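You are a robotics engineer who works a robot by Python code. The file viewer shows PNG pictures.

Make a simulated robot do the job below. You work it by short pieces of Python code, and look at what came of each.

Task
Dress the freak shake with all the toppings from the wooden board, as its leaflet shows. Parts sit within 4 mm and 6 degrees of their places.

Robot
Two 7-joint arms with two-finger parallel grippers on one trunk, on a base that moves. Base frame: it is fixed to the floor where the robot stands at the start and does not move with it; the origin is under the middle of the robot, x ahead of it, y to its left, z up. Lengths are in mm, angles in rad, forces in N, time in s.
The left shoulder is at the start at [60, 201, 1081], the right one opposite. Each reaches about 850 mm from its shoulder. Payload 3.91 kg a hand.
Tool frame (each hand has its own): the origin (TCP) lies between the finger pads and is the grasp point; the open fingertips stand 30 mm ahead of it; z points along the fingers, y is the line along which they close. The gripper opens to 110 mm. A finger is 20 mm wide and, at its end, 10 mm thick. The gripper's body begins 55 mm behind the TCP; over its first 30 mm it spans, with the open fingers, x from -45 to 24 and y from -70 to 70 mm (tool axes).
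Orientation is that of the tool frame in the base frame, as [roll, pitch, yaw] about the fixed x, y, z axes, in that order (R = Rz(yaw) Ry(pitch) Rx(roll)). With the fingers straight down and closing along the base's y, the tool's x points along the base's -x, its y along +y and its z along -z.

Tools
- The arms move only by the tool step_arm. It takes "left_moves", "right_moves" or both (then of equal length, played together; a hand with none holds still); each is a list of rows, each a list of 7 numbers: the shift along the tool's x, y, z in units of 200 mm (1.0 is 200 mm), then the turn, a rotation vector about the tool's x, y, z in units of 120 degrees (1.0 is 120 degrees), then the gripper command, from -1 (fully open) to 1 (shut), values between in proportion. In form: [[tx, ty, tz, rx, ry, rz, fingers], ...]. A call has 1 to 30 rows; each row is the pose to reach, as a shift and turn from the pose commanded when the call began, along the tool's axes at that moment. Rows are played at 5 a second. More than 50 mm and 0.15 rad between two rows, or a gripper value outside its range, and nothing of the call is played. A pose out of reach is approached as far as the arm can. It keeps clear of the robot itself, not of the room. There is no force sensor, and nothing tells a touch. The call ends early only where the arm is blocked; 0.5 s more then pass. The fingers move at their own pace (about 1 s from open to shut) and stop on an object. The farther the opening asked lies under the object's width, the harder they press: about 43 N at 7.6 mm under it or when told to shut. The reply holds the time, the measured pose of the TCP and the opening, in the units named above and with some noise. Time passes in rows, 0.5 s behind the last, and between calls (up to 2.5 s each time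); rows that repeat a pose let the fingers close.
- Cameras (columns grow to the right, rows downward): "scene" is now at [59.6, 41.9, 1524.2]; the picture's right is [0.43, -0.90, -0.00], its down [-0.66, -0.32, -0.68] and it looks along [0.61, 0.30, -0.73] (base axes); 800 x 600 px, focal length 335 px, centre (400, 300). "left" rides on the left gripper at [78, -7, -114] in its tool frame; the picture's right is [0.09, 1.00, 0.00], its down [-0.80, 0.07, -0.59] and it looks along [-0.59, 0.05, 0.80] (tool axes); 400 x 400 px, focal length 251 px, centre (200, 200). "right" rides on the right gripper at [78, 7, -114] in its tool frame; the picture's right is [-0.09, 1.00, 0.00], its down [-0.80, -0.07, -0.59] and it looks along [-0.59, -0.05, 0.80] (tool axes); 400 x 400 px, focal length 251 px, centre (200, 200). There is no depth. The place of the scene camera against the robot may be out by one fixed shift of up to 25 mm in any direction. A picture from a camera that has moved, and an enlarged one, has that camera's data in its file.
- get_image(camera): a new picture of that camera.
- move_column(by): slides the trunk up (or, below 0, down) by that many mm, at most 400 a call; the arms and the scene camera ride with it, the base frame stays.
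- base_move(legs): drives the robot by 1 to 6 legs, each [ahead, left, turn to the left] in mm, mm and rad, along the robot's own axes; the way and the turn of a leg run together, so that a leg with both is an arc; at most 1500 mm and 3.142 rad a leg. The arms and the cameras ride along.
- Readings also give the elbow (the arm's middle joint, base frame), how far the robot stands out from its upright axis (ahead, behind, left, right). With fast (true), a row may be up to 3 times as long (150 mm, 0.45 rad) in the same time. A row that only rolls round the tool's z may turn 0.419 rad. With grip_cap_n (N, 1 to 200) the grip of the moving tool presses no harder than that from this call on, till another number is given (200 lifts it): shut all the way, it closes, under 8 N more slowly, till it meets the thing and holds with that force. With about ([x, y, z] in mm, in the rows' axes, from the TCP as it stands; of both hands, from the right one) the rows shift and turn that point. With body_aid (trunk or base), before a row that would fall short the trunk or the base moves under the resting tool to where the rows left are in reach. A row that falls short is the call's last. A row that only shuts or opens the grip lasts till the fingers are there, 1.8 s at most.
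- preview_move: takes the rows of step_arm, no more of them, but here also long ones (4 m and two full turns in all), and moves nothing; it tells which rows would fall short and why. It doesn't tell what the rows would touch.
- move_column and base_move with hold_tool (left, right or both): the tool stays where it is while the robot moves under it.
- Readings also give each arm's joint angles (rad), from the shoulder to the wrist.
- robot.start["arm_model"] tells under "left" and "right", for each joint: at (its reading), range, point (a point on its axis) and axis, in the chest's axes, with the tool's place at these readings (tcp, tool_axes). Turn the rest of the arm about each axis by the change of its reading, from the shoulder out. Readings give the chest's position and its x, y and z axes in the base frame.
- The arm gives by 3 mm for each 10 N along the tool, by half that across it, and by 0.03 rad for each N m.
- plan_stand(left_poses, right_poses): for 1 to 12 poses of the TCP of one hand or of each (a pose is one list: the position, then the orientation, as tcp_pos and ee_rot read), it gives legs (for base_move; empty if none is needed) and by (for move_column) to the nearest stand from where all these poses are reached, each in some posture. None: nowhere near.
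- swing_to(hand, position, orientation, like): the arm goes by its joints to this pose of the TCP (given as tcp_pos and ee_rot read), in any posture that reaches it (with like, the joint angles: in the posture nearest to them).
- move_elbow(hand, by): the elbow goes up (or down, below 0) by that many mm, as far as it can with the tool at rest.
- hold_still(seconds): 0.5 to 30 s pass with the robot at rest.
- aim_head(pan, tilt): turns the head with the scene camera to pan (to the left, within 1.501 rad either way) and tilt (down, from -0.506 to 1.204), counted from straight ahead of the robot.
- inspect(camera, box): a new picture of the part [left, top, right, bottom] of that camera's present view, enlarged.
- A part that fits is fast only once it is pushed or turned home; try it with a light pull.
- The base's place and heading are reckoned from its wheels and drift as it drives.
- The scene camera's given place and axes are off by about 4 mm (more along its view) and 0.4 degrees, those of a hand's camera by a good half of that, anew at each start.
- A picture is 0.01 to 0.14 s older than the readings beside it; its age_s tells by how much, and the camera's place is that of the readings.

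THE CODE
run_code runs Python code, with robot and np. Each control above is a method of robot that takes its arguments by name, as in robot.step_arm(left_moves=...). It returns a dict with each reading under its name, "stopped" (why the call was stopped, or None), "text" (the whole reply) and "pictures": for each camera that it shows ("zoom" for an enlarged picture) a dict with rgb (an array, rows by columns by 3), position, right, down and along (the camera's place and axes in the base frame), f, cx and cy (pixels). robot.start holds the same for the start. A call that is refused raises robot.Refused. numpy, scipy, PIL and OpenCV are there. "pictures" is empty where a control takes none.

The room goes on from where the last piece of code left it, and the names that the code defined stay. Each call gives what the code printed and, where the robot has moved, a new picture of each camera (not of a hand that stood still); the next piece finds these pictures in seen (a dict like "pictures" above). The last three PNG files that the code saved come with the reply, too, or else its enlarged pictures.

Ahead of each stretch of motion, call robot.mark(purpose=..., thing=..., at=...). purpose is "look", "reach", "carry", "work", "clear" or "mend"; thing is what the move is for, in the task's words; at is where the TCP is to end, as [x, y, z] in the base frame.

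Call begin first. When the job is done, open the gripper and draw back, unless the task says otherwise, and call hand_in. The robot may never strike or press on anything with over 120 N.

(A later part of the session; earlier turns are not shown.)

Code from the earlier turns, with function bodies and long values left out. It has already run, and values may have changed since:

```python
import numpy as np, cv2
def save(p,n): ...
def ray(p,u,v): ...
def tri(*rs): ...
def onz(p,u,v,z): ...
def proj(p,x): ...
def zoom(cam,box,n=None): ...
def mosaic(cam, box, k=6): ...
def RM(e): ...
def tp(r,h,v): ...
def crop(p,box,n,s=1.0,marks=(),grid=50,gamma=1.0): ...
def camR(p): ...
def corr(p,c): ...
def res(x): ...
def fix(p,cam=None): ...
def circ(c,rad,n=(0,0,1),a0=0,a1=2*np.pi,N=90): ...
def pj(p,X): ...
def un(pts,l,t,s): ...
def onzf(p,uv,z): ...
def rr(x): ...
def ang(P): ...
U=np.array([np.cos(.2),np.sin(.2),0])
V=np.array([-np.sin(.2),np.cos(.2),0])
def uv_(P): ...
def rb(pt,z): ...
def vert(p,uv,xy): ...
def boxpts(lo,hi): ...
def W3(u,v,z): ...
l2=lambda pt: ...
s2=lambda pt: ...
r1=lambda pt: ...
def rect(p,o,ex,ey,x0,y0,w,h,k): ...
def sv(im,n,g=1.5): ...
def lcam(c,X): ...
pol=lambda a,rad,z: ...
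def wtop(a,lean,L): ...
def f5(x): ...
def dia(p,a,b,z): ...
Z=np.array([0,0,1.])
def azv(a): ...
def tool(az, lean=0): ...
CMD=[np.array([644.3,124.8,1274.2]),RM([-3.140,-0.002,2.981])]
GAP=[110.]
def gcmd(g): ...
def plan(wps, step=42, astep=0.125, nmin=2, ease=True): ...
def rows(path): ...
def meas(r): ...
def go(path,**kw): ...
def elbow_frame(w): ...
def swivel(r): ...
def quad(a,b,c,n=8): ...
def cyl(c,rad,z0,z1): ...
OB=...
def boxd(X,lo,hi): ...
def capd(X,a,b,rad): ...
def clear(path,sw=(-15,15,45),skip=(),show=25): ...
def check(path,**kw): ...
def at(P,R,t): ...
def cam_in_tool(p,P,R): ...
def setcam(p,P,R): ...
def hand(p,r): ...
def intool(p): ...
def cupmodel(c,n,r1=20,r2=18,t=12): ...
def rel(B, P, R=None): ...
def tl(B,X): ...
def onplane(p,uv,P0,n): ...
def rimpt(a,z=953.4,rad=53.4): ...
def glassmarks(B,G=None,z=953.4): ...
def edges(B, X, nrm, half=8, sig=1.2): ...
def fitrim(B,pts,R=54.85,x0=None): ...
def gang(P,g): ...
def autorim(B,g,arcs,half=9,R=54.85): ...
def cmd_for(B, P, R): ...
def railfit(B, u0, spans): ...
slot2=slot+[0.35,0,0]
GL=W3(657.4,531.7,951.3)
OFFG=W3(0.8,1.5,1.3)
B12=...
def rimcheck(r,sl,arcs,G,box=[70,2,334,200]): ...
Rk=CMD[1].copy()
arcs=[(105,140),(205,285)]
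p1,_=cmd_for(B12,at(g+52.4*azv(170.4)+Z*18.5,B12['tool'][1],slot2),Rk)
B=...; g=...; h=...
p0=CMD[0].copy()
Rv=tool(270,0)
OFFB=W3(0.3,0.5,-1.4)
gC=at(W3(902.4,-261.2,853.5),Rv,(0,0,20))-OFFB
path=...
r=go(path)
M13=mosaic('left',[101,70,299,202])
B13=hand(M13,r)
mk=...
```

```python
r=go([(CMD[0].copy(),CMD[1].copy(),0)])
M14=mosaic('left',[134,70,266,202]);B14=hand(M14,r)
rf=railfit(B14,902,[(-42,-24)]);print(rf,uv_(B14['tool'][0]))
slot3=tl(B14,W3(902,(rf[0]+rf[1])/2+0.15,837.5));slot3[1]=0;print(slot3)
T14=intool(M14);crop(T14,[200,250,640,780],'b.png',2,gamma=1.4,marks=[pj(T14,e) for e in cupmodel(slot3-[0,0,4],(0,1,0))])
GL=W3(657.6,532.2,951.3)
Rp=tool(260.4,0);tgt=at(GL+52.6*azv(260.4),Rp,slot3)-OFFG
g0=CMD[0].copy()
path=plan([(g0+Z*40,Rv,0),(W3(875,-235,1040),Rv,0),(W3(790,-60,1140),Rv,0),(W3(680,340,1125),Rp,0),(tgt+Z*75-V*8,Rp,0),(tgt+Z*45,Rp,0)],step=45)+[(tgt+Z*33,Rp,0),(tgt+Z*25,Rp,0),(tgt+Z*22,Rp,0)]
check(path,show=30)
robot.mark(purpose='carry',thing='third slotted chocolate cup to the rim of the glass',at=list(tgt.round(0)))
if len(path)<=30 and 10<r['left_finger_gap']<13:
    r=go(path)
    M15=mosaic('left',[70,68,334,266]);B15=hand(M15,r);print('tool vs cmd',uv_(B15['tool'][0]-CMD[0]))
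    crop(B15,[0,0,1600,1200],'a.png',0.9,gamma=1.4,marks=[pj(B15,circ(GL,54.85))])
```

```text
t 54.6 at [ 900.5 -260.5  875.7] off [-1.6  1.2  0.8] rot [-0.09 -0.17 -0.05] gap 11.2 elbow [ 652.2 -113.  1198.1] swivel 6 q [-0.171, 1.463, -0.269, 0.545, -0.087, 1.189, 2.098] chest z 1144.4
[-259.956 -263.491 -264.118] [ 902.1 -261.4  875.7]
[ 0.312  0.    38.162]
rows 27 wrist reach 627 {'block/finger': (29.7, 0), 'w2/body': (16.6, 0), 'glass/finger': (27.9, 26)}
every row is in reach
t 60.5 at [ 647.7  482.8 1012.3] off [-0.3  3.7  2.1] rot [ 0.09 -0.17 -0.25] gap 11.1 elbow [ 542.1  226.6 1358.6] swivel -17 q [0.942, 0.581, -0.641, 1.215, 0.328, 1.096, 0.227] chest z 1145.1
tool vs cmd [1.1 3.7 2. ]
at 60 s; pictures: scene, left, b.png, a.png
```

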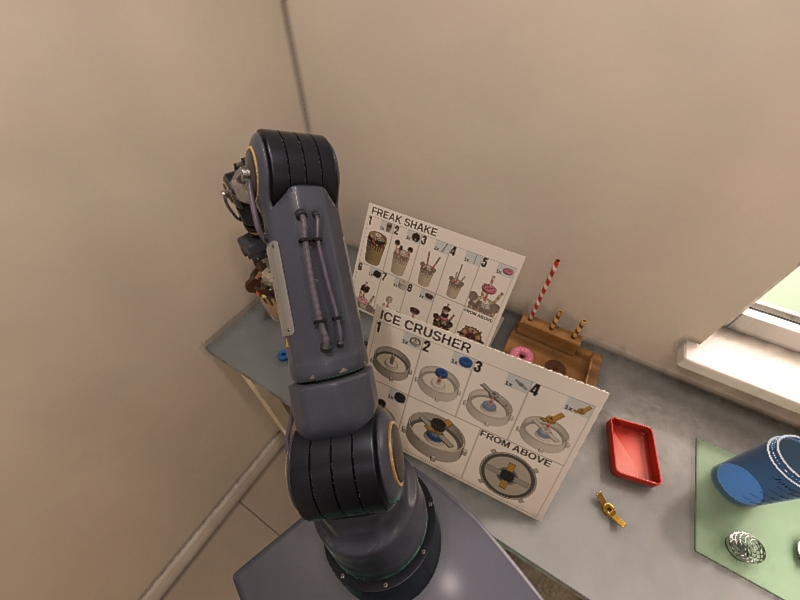

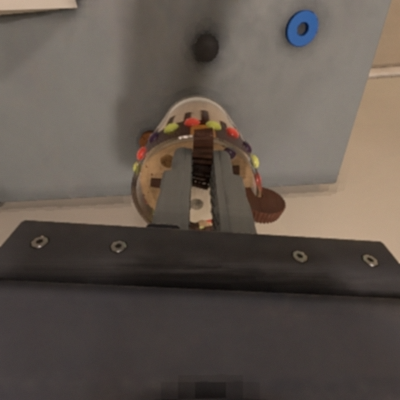

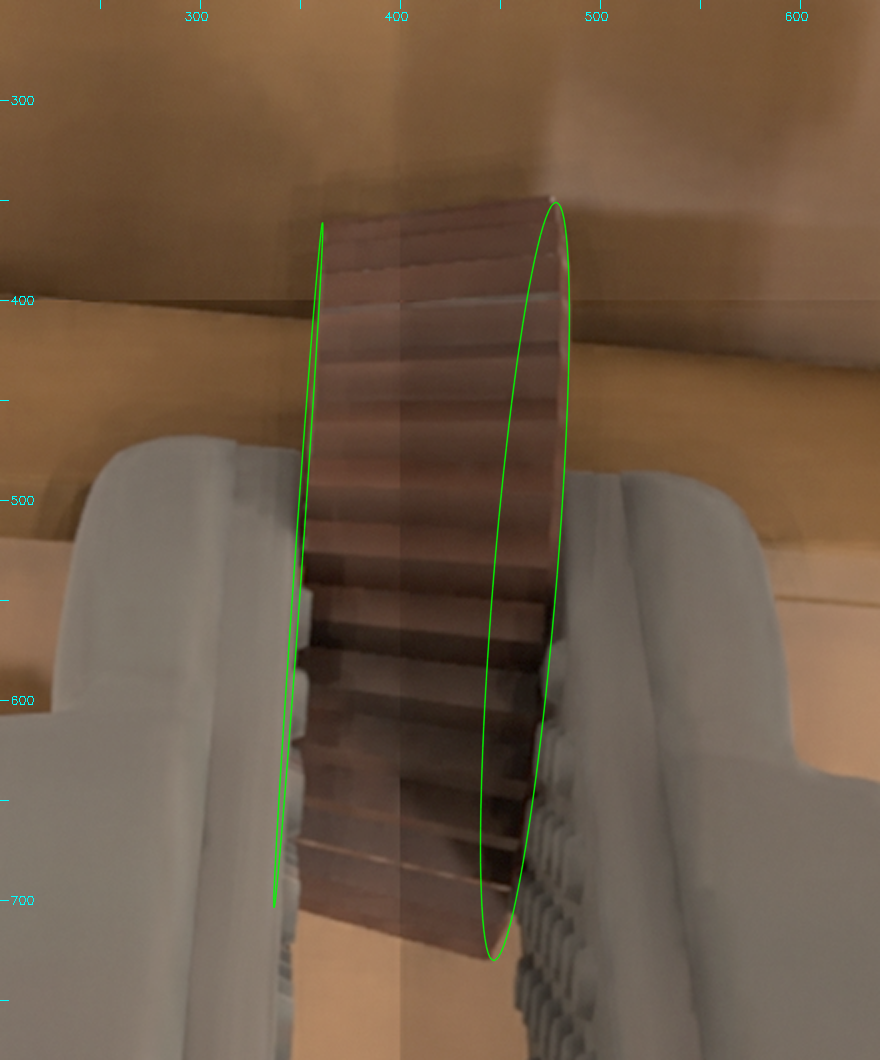

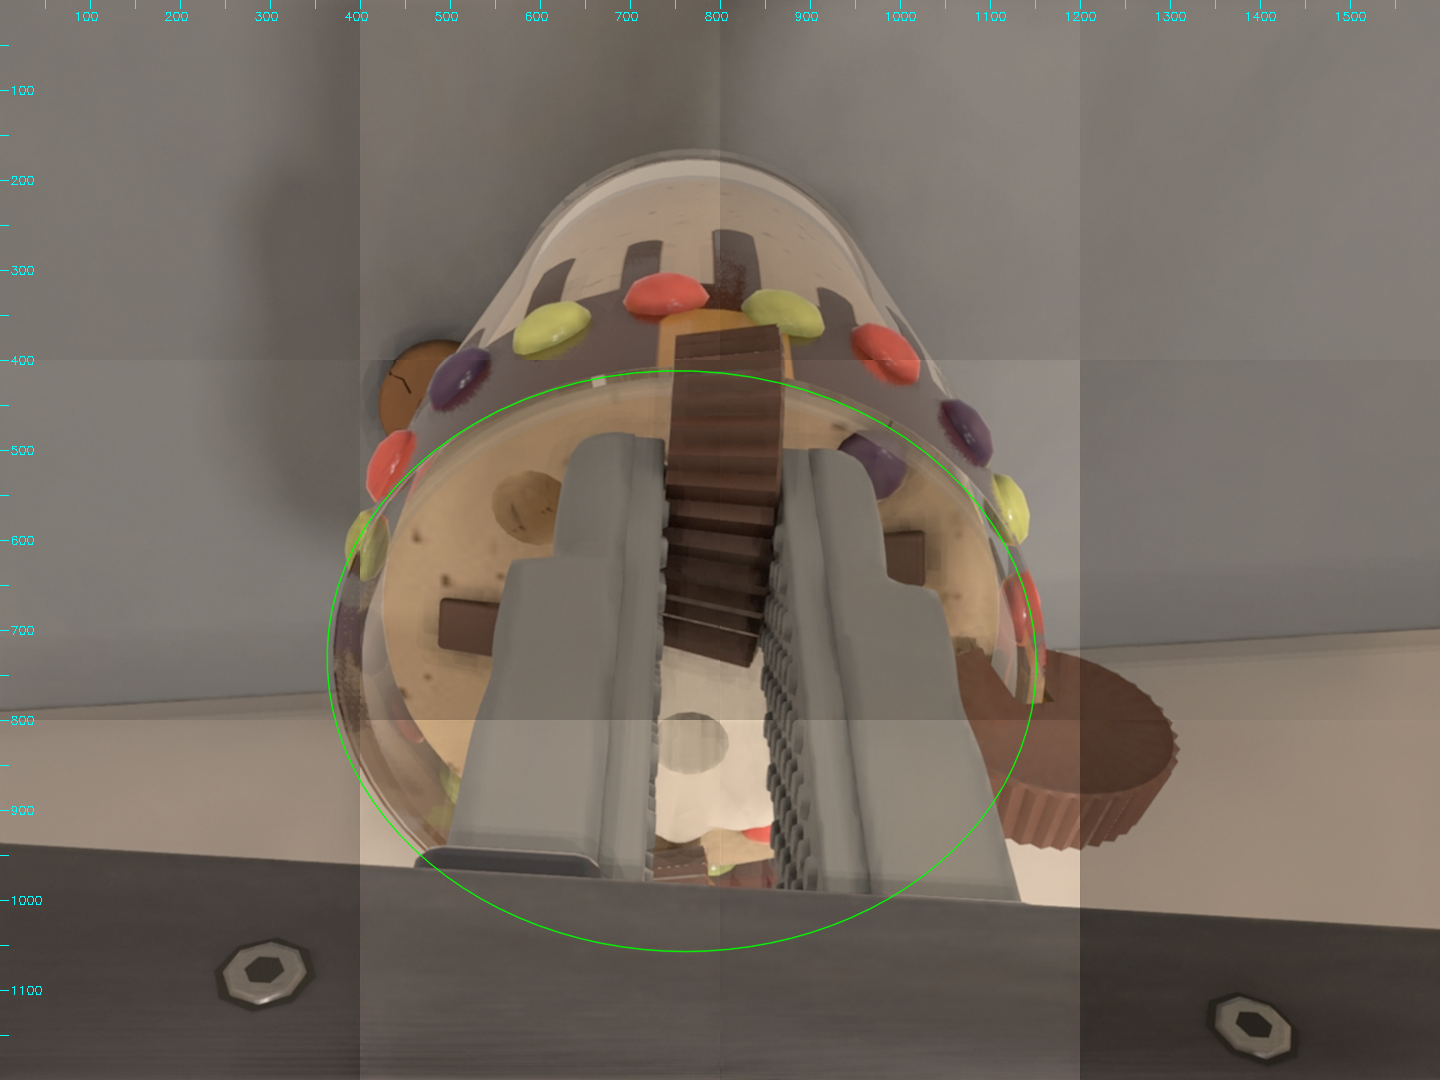

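```python
g=autorim(B15,GL-0.8*U,[(-8,45),(222,247),(274,300),(176,190)],half=8);P,R=B15['tool'];print('slot vs rim',gang(P+R@slot3,g),(P+R@slot3-g)[2].round(1))
crop(B15,[340,330,1200,980],'a.png',1.7,gamma=1.4,marks=[pj(B15,circ(g,54.85)),pj(B15,circ(g+10.5*Z,5.8)),pj(B15,circ(g-17.7*Z+34.4*azv(-49.6),6.1))])
```

```text
rim [656.3 531.4 951.8] n 81 mad 0.031
slot vs rim (-98.3, 49.2) 22.2
at 60 s; pictures: a.png
```

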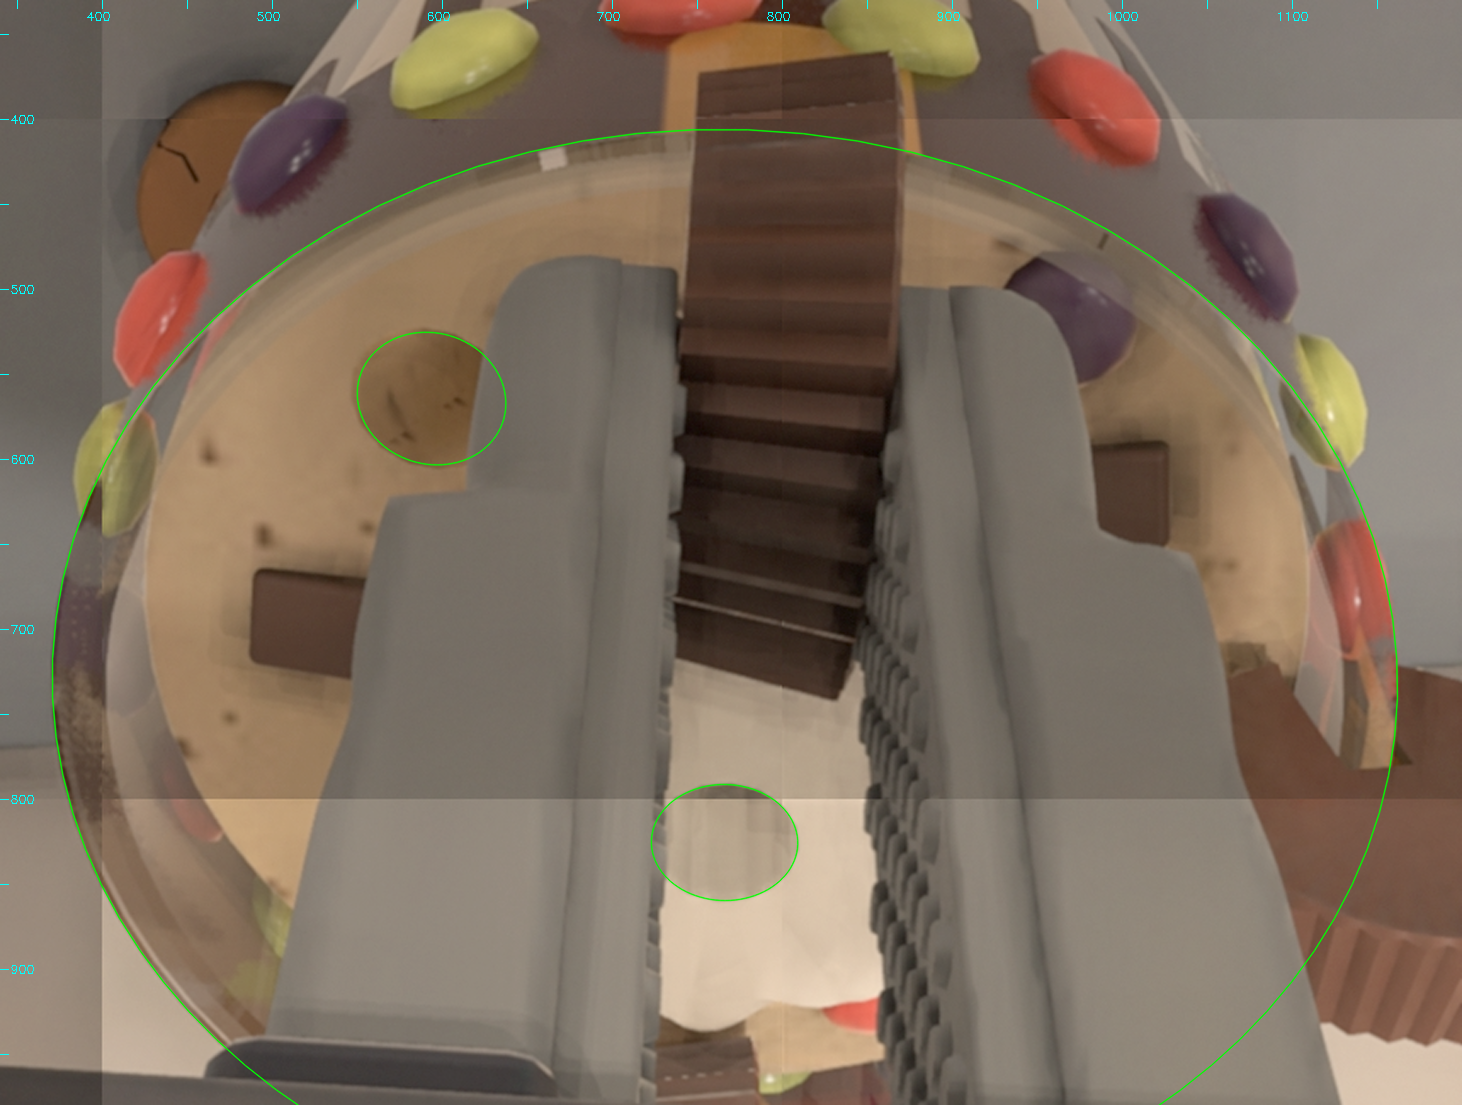

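```python
Rk=CMD[1].copy();arcs=[(-8,30),(215,240),(280,305),(178,190)];bx=[103,68,301,266]
def rimcheck(r,sl,arcs,G,box=[70,2,334,200],half=14):
    B=hand(mosaic('left',box),r);g=autorim(B,G,arcs,half=half);P,R=B['tool'];s=P+R@sl
    print('slot vs rim',gang(s,g),(s-g)[2].round(1));return B,g,(s-g)[2]
p1,_=cmd_for(B15,at(g+52.5*azv(260.4)+Z*19,B15['tool'][1],slot3),Rk)
r=go([(p1,Rk,0)])
B,g,h=rimcheck(r,slot3,arcs,g,bx);P,R=B['tool'];a_,rad=gang(P+R@slot3,g)
if abs(rad-52.6)<0.7:
    p1=CMD[0]+0.5*(g+52.6*azv(260.4)-P-R@slot3)*[1,1,0]
    r=go([(p1-Z*2,Rk,0),(p1-Z*4.5,Rk,0),(p1-Z*7,Rk,0)]);B,g,h2=rimcheck(r,slot3,arcs,g,bx)
    if h2<h-6:
        p0=CMD[0].copy();r=go([(p0-Z*(h2+1.5)*k/4,Rk,0) for k in(1,2,3,4)]);B,g,h=rimcheck(r,slot3,arcs,g,bx)
crop(B,[100,280,1100,1000],'a.png',1.3,gamma=1.4,marks=[pj(B,circ(g,54.85)),pj(B,circ(g+10.5*Z,5.8))])
```

```text
t 61.7 at [ 646.9  478.  1008.3] off [0.5 1.9 1.3] rot [ 0.09 -0.17 -0.13] gap 11.1 elbow [ 540.4  221.5 1362.8] swivel -16 q [0.932, 0.572, -0.642, 1.244, 0.325, 1.073, 0.227] chest z 1145.1
rim [656.8 531.2 951.3] n 68 mad 0.033
slot vs rim (-99.5, 54.7) 18.7
at 62 s; pictures: scene, left, a.png
```

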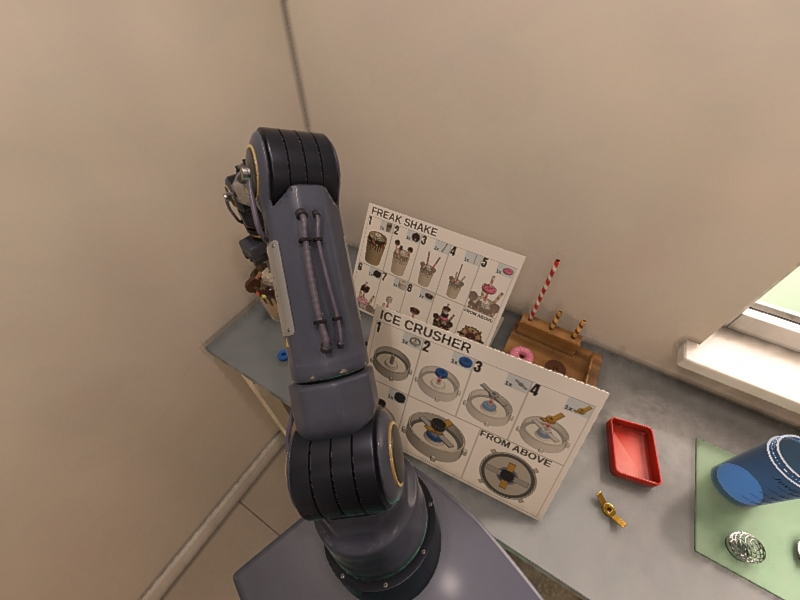

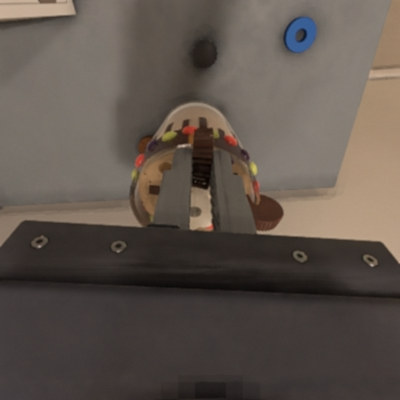

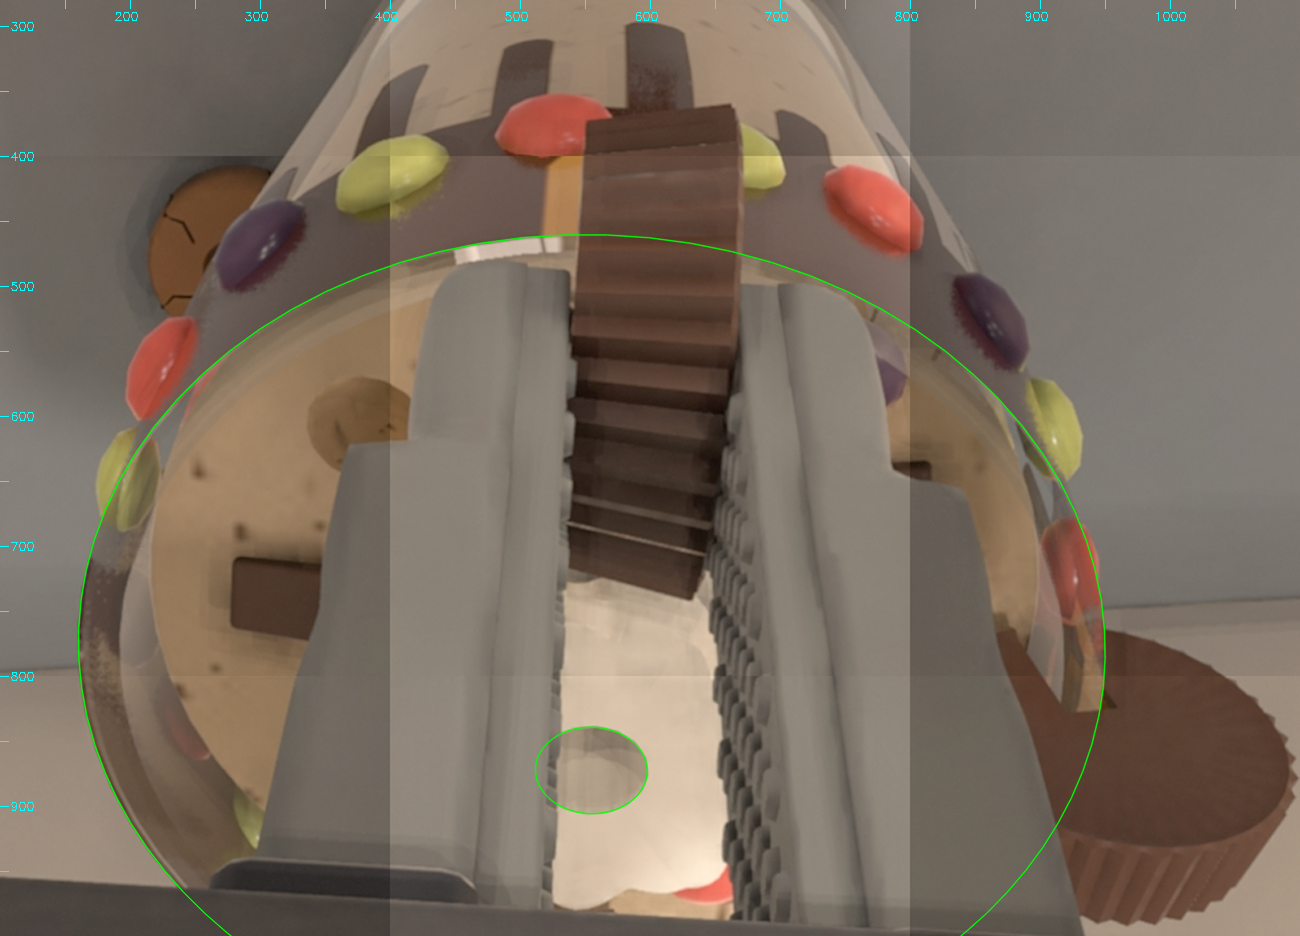

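```python
p1=CMD[0]+0.7*(g+52.6*azv(260.4)-P-R@slot3)*[1,1,0]-Z*1.0
r=go([(p1,Rk,0)])
B,g,h=rimcheck(r,slot3,arcs,g,bx);P,R=B['tool'];a_,rad=gang(P+R@slot3,g)
if abs(rad-52.7)<0.8:
    p1=CMD[0]+0.4*(g+52.7*azv(260.4)-P-R@slot3)*[1,1,0]
    r=go([(p1-Z*2,Rk,0),(p1-Z*4,Rk,0),(p1-Z*6,Rk,0)]);B,g,h2=rimcheck(r,slot3,arcs,g,bx)
    if h2<h-5:
        p0=CMD[0].copy();r=go([(p0-Z*(h2+1.5)*k/4,Rk,0) for k in(1,2,3,4)]);B,g,h=rimcheck(r,slot3,arcs,g,bx)
crop(B,[100,280,1100,1000],'a.png',1.3,gamma=1.4,marks=[pj(B,circ(g,54.85)),pj(B,circ(g+10.5*Z,5.8))])
```

```text
t 62.3 at [ 646.7  480.  1007.2] off [0.2 2.4 1.2] rot [ 0.09 -0.17 -0.13] gap 11.1 elbow [ 537.3  223.3 1360.6] swivel -16 q [0.935, 0.578, -0.641, 1.241, 0.328, 1.073, 0.225] chest z 1145.1
rim [657.3 531.4 951.2] n 68 mad 0.029
slot vs rim (-99.9, 53.7) 17.6
at 62 s; pictures: scene, a.png
```

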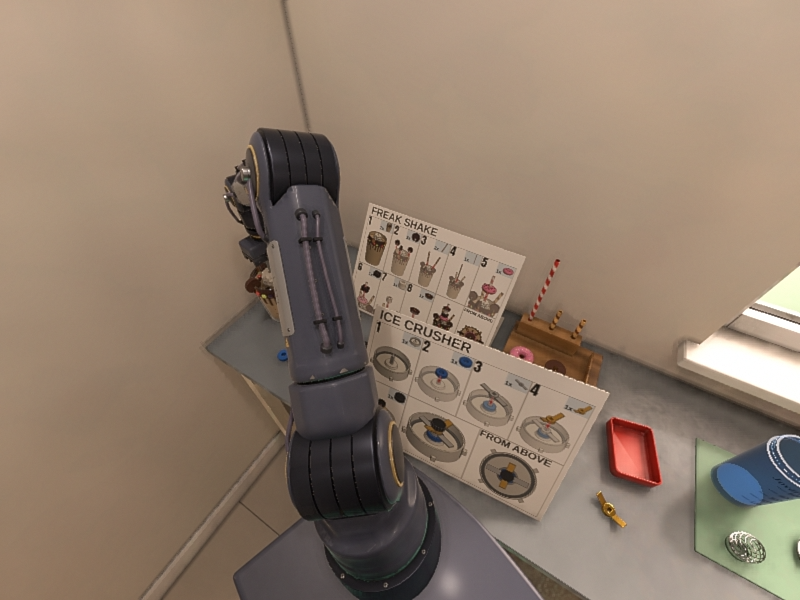

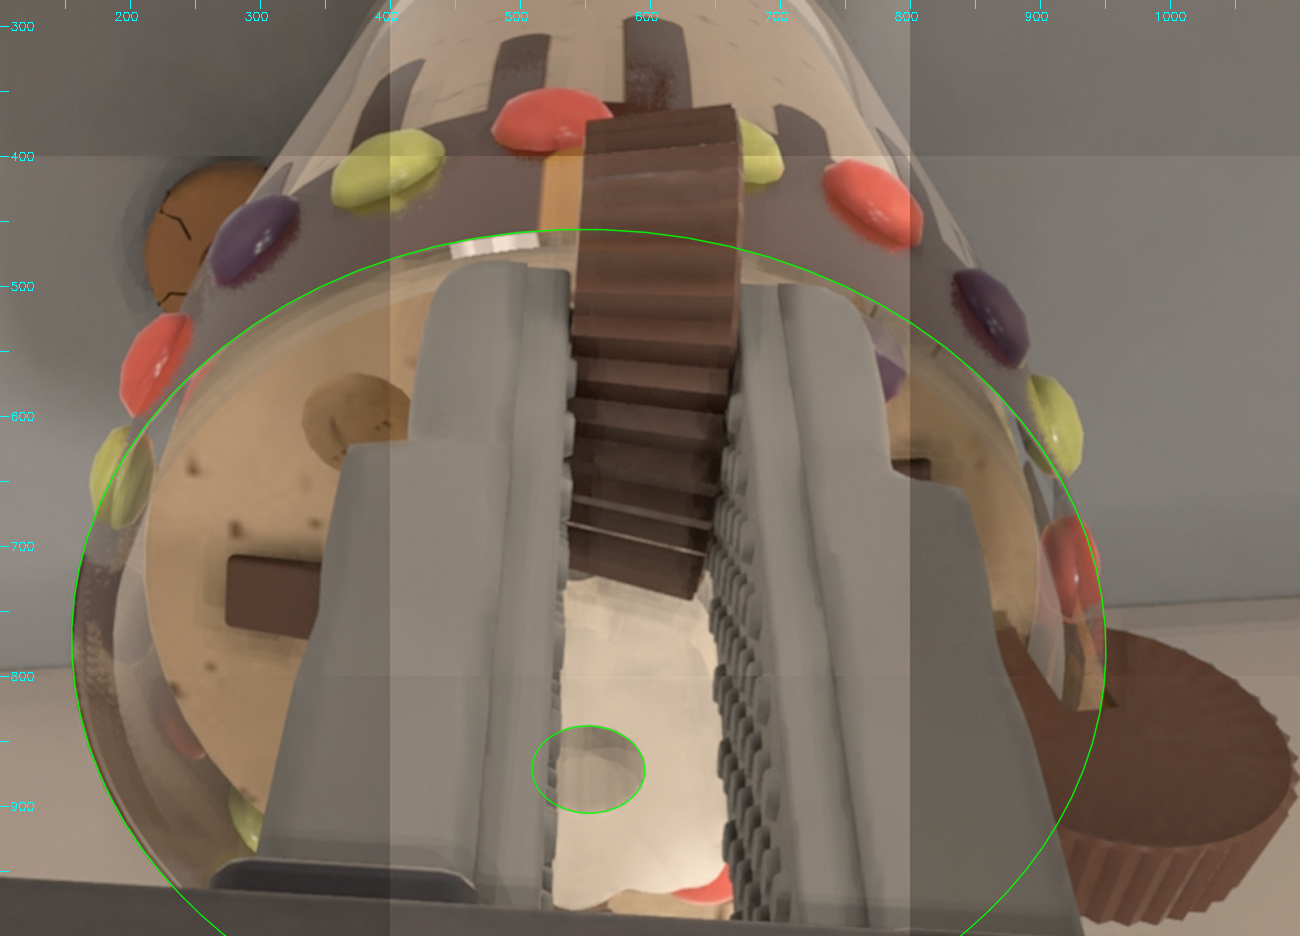

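```python
p1=CMD[0]-0.7*azv(260.4)
r=go([(p1-Z*1,Rk,0),(p1-Z*3.5,Rk,0),(p1-Z*6,Rk,0)]);B,g,h2=rimcheck(r,slot3,arcs,g,bx)
if h2<h-5:
    p0=CMD[0].copy();r=go([(p0-Z*(h2+1.5)*k/4,Rk,0) for k in(1,2,3,4)]);B,g,h=rimcheck(r,slot3,arcs,g,bx)
crop(B,[100,280,1100,1000],'a.png',1.3,gamma=1.4,marks=[pj(B,circ(g,54.85)),pj(B,circ(g+10.5*Z,5.8))])
```

```text
t 63.3 at [ 646.1  478.8 1000.5] off [-0.6  0.5  0.5] rot [ 0.09 -0.06 -0.25] gap 11.1 elbow [ 540.2  225.7 1358.7] swivel -16 q [0.942, 0.588, -0.635, 1.244, 0.333, 1.061, 0.22] chest z 1145.1
rim [656.1 530.8 951.6] n 68 mad 0.049
slot vs rim (-100.1, 53.2) 11.4
t 64.3 at [646.9 480.1 989. ] off [0.2 1.8 2. ] rot [ 0.21 -0.29 -0.13] gap 11.1 elbow [ 544.5  228.6 1354.2] swivel -16 q [0.951, 0.607, -0.628, 1.25, 0.344, 1.033, 0.213] chest z 1145.2
rim [656.4 531.5 951.5] n 68 mad 0.046
slot vs rim (-99.9, 52.6) -0.8
at 65 s; pictures: scene, left, a.png
```

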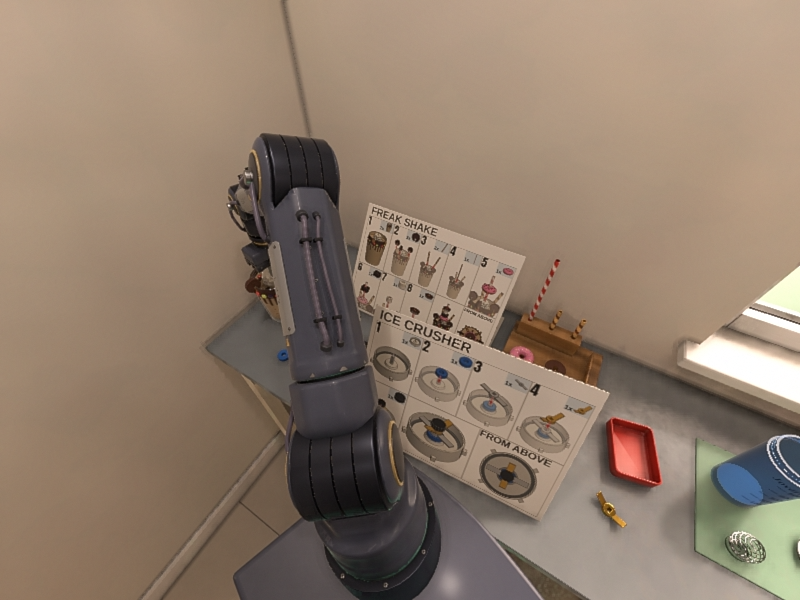

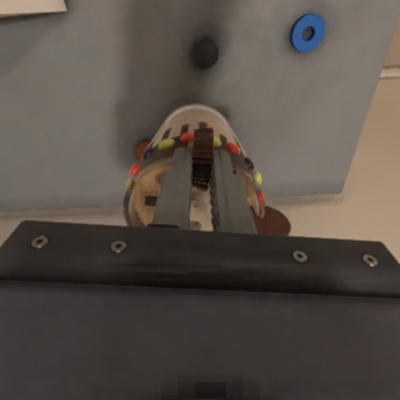

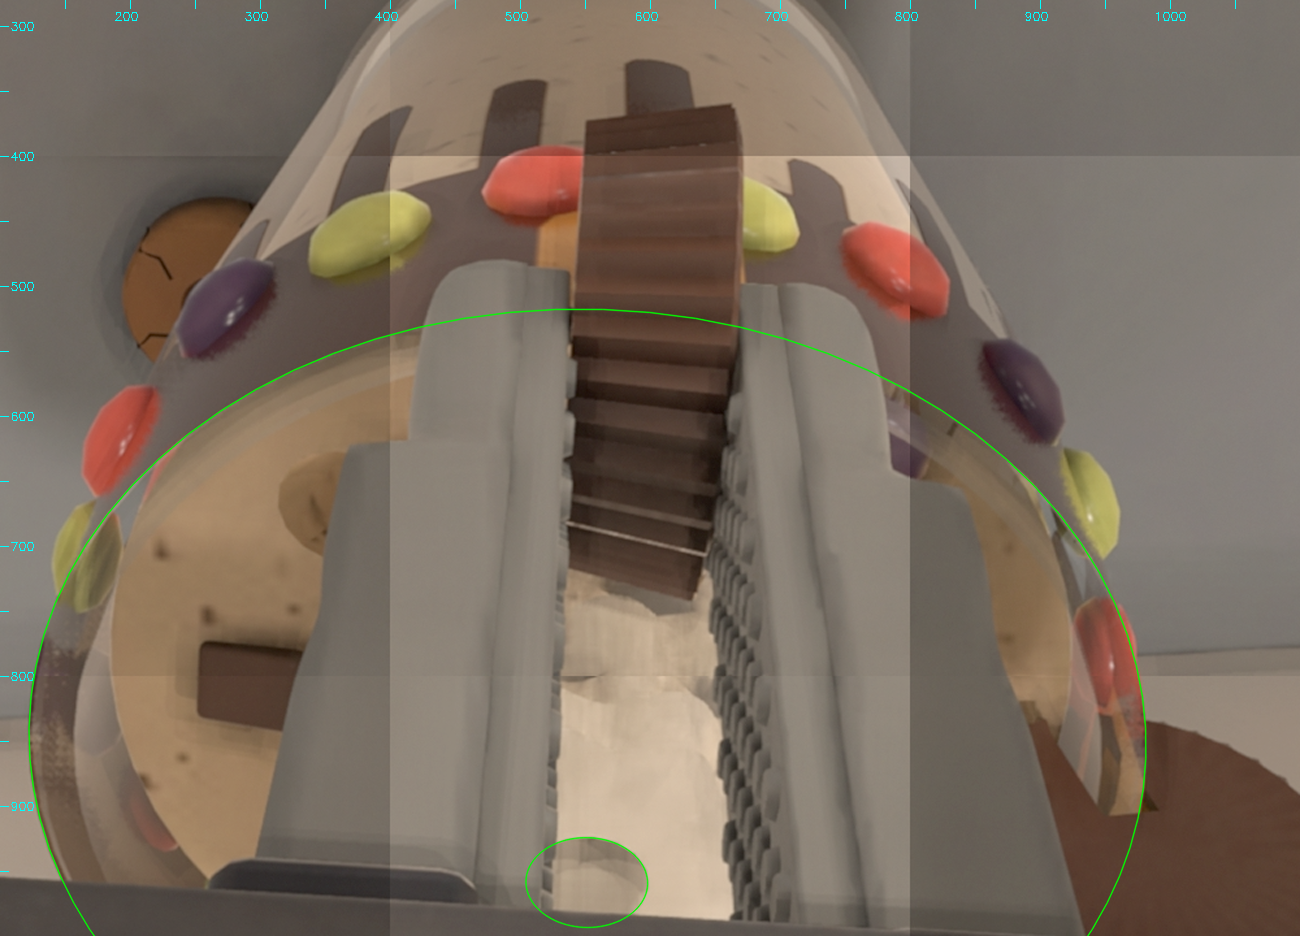

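```python
p0=CMD[0].copy()
robot.mark(purpose='clear',thing='third slotted chocolate cup',at=list((p0+Z*50).round(0)))
r=go([(p0+Z*0.3,Rk,26)])
GL=W3(657.2,531.8,951.4)
OB['cupR']=circ(GL+52.5*azv(260.4)+4*Z,20,azv(170.4))
Rw=tool(180,22);OFFB=W3(0.3,0.5,-0.8)
gW=at(W3(924.3,-201.8,913.5),Rw,(0,0,16))-OFFB
path=plan([(p0+Z*40,Rk,26),(W3(690,340,1120),tool(250,3),26),(W3(800,-60,1140),tool(200,16),26),(gW+Z*90-U*22,Rw,26),(gW+Z*45-U*3,Rw,26)],step=45)
check(path+[(gW,Rw,26)],show=35)
robot.mark(purpose='reach',thing='first wafer roll',at=list(gW.round(0)))
r=go(path)
M16=mosaic('left',[101,30,299,228]);B16=hand(M16,r);print(uv_(B16['tool'][0]-CMD[0]))
def rod(a,b,rad): return [circ(a,rad,b-a),circ(b,rad,b-a)]
crop(B16,[0,0,1200,1200],'a.png',1,gamma=1.3,marks=[pj(B16,e) for v in(-201.7,-146.5) for e in rod(W3(924.2,v,864),W3(924.2,v,933.5),5.4)])
```

```text
t 65.2 at [648.1 479.7 987.3] off [ 1.4  1.5 -0. ] rot [-0.15  0.   -0.13] gap 26.2 elbow [ 546.4  228.1 1349.5] swivel -17 q [0.949, 0.614, -0.63, 1.241, 0.34, 1.044, 0.218] chest z 1145.0
rows 23 wrist reach 544 {'block/finger': (33.6, 22), 'w1/finger': (19.8, 22), 'w2/finger': (6.7, 22), 'glass/finger': (17.5, 0), 'cupR/finger': (11.6, 0)}
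every row is in reach
t 70.7 at [ 915.1 -201.6  974.6] off [0.1 0.7 0.5] rot [-0.24 -0.12 -0.08] gap 26.2 elbow [ 620.8  -47.  1331.3] swivel 13 q [-0.194, 1.005, -0.15, 1.194, -0.607, 0.712, 0.846] chest z 1145.2
[-0.6  0.9  0.4]
at 71 s; pictures: scene, left, a.png
```

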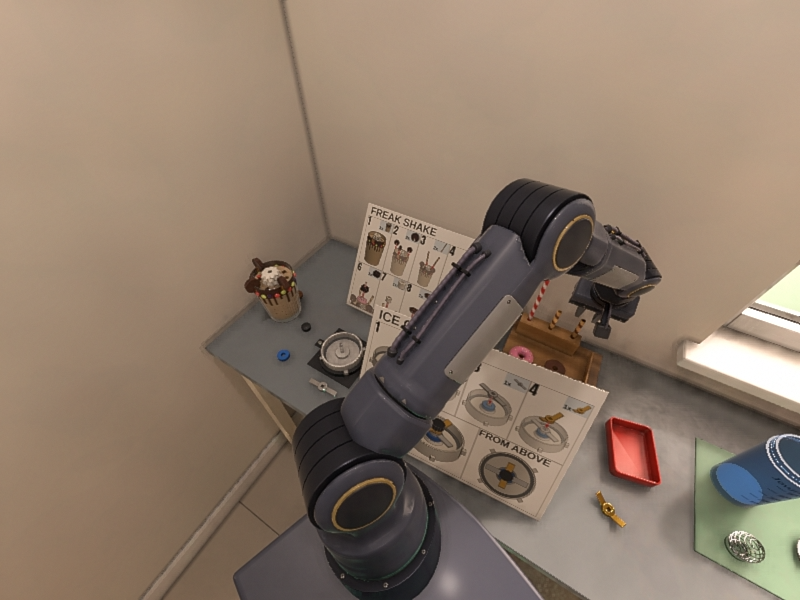

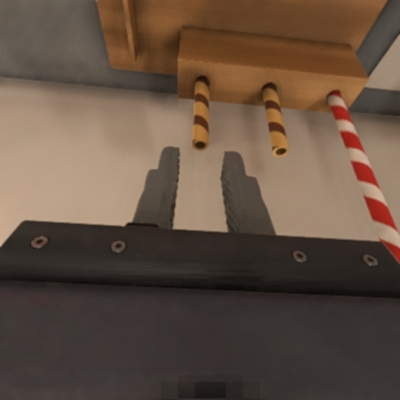

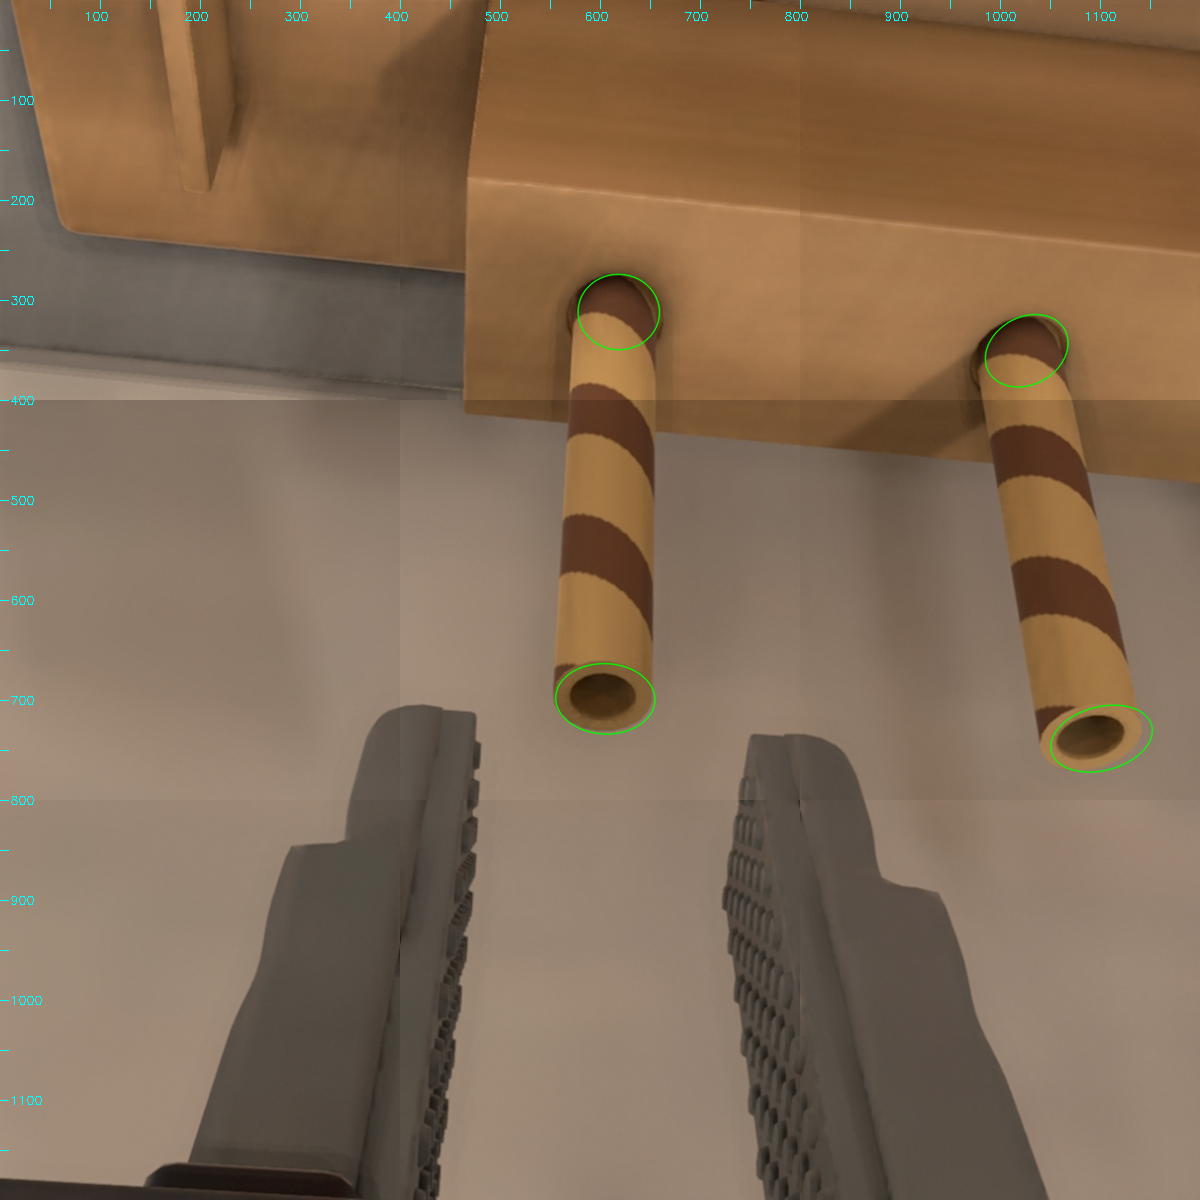

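```python
gW=rel(B16,at(W3(924.1,-201.9,913.5),Rw,(0,0,16)))
r=go(plan([(gW,Rw,24)],step=22));r=go([(gW,Rw,0)],grip_cap_n=12)
M17=mosaic('left',[167,30,233,228]);B17=hand(M17,r);print(uv_(B17['tool'][0]))
crop(B17,[0,0,400,1200],'a.png',1.2,gamma=1.3,marks=[pj(B17,e) for v in(-201.7,) for e in rod(W3(924.2,v,864),W3(924.2,v,933.5),5.4)])
Zq=fix(zoom('scene',[230,245,326,317]),'scene');crop(Zq,[0,0,800,600],'b.png',1.3,gamma=1.4,grid=0)
```

```text
t 72.0 at [ 918.6 -201.2  928.6] off [-0.1  1.6  0.7] rot [-0.31 -0.06  0.02] gap 26.2 elbow [ 633.6  -60.5 1309.3] swivel 11 q [-0.171, 1.101, -0.175, 1.169, -0.614, 0.637, 0.871] chest z 1145.2
t 73.7 at [ 918.9 -201.4  928.9] off [0.2 1.5 1. ] rot [-0.13 -0.   -0.08] gap 10.1 elbow [ 635.1  -56.2 1306.9] swivel 12 q [-0.169, 1.1, -0.173, 1.168, -0.613, 0.637, 0.867] chest z 1145.2
[ 918.3 -201.   928.6]
at 74 s; pictures: scene, left, a.png, b.png
```

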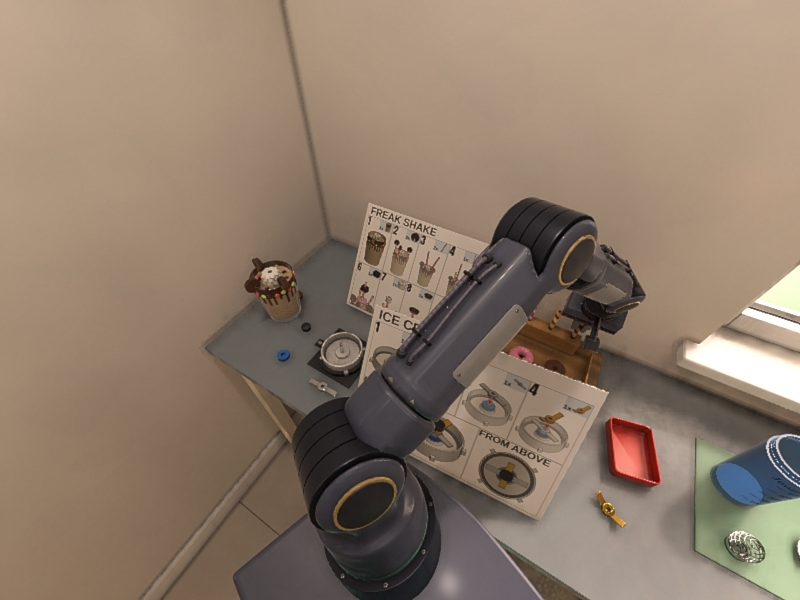

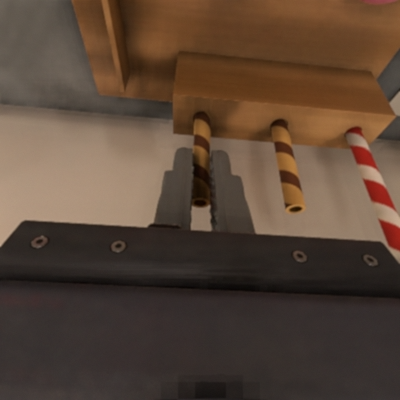

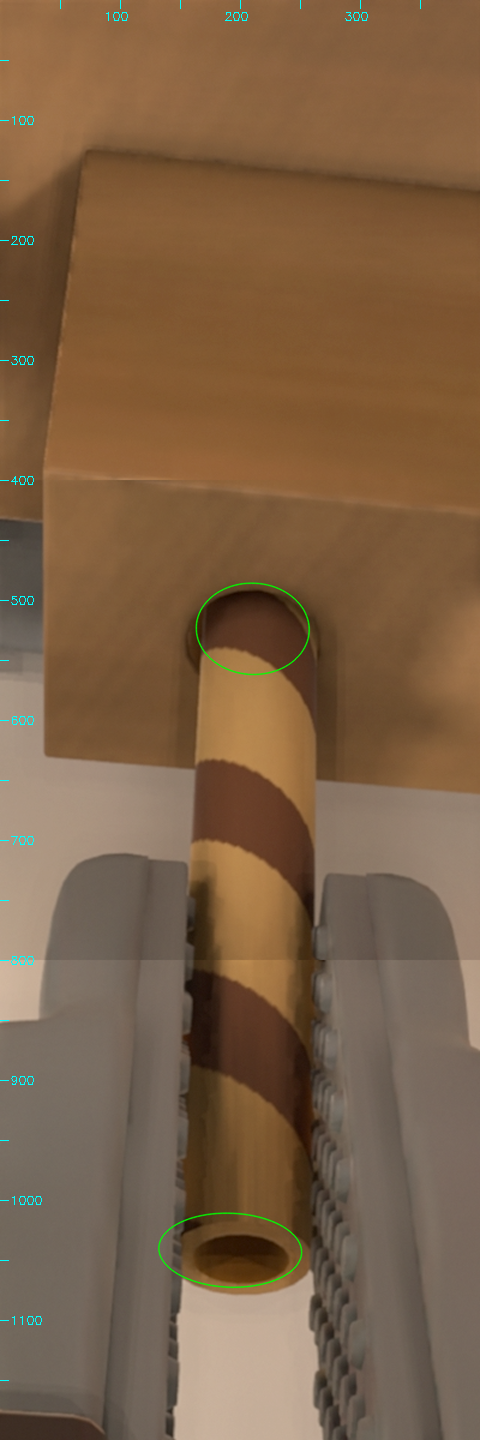

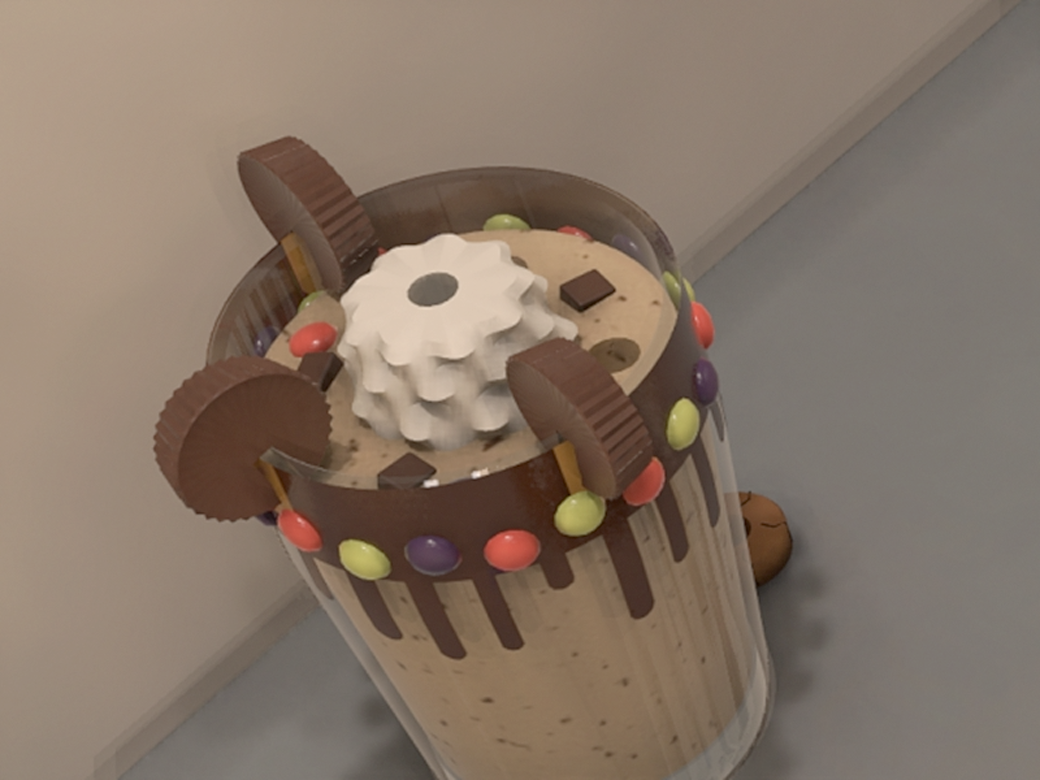

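```python
def heldclear(path,a,b,rad,skip=()):
    out={}
    for i,(p,R,g) in enumerate(path):
        for k,X in OB.items():
            if k in skip: continue
            d=capd(X,p+R@a,p+R@b,rad).min()
            if d<out.get(k,(30,))[0]: out[k]=(round(float(d),1),i)
    print('held',out)
del OB['w2']
wt=tl(B17,W3(924.4,-201.0,933.5));wt[1]=0;wd=B17['tool'][1].T@(-Z);wtip=wt+120*wd;print(wt,wd,wtip)
def hole(G,a): return G-17.7*Z+34.4*azv(a)
def wax(a,l=20): return np.sin(np.radians(l))*azv(a)+np.cos(np.radians(l))*Z
ha=-49.6;Rp=tool(130.4,2);ax=wax(ha);print(Rp@wd@ax)
tgt=at(hole(GL,ha),Rp,wtip)-OFFG
g0=CMD[0].copy()
path=plan([(g0+Z*62,Rw,0),(W3(880,-180,1100),Rw,0),(W3(800,-20,1190),tool(172,18),0),(W3(735,330,1190),tool(140,5),0),(tgt+ax*105,Rp,0),(tgt+ax*60,Rp,0)],step=45)+[(tgt+ax*k,Rp,0) for k in(42,30,25)]
check(path+[(tgt-ax*36,Rp,0)],show=30);heldclear(path,wt,wtip,5.5)
```

```text
[-7.45   0.    -2.259] [ 0.374 -0.001  0.927] [ 37.42   -0.119 109.036]
-0.9999992365339878
rows 27 wrist reach 588 {'w1/finger': (28.3, 0), 'glass/finger': (26.7, 26), 'cupR/finger': (25.5, 26)}
every row is in reach
held {'block': (-4.1, 0), 'board': (17.0, 0), 'glass': (6.8, 25), 'cupR': (27.0, 25)}
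at 74 s; pictures: scene
```

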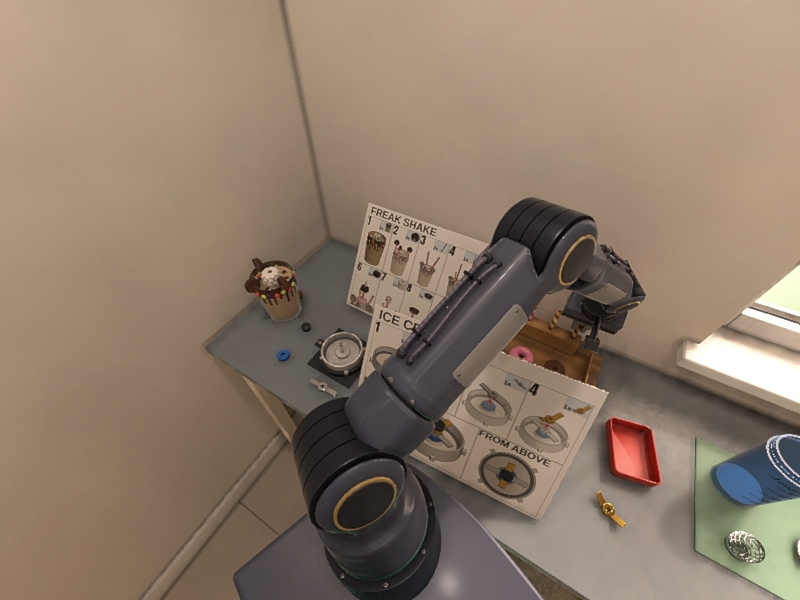

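```python
def plan_from(start,wps,**kw):
    keep=(CMD[0],CMD[1],GAP[0]);CMD[0],CMD[1],GAP[0]=start
    try: return plan(wps,**kw)
    finally: CMD[0],CMD[1],GAP[0]=keep
lift=[(g0+Z*k,Rw,0) for k in(10,27,50,76)]
path=lift+plan_from(lift[-1],[(W3(885,-185,1100),Rw,0),(W3(800,-20,1190),tool(172,18),0),(W3(735,330,1190),tool(140,5),0),(tgt+ax*105,Rp,0),(tgt+ax*65,Rp,0)],step=44,ease=False)+[(tgt+ax*k,Rp,0) for k in(43,30,25)]
print(len(path));heldclear(path[3:],wt,wtip,5.5)
robot.mark(purpose='carry',thing='first wafer roll into its hole in the shake',at=list((tgt-ax*36).round(0)))
r=go(path)
M18=mosaic('left',[101,20,299,218]);B18=hand(M18,r);print('tool vs cmd',uv_(B18['tool'][0]-CMD[0]));T18=intool(M18)
crop(B18,[0,0,1200,1200],'a.png',1.1,gamma=1.4,marks=[pj(B18,circ(GL,54.85)),pj(B18,circ(hole(GL,ha),6.1))]+[pj(T18,e) for e in rod(wt,wtip,5.4)])
```

```text
27
held {'block': (19.3, 0), 'glass': (6.8, 23), 'cupR': (27.0, 23)}
t 80.3 at [ 704.8  473.9 1067.4] off [-1.3  1.8  1.2] rot [-0.03  0.28 -0.01] gap 10.1 elbow [ 529.1  231.4 1362.6] swivel -7 q [1.007, 0.56, -0.391, 0.995, 0.152, 1.286, -1.836] chest z 1144.3
tool vs cmd [-1.8  2.8  1. ]
at 80 s; pictures: scene, left, a.png
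```

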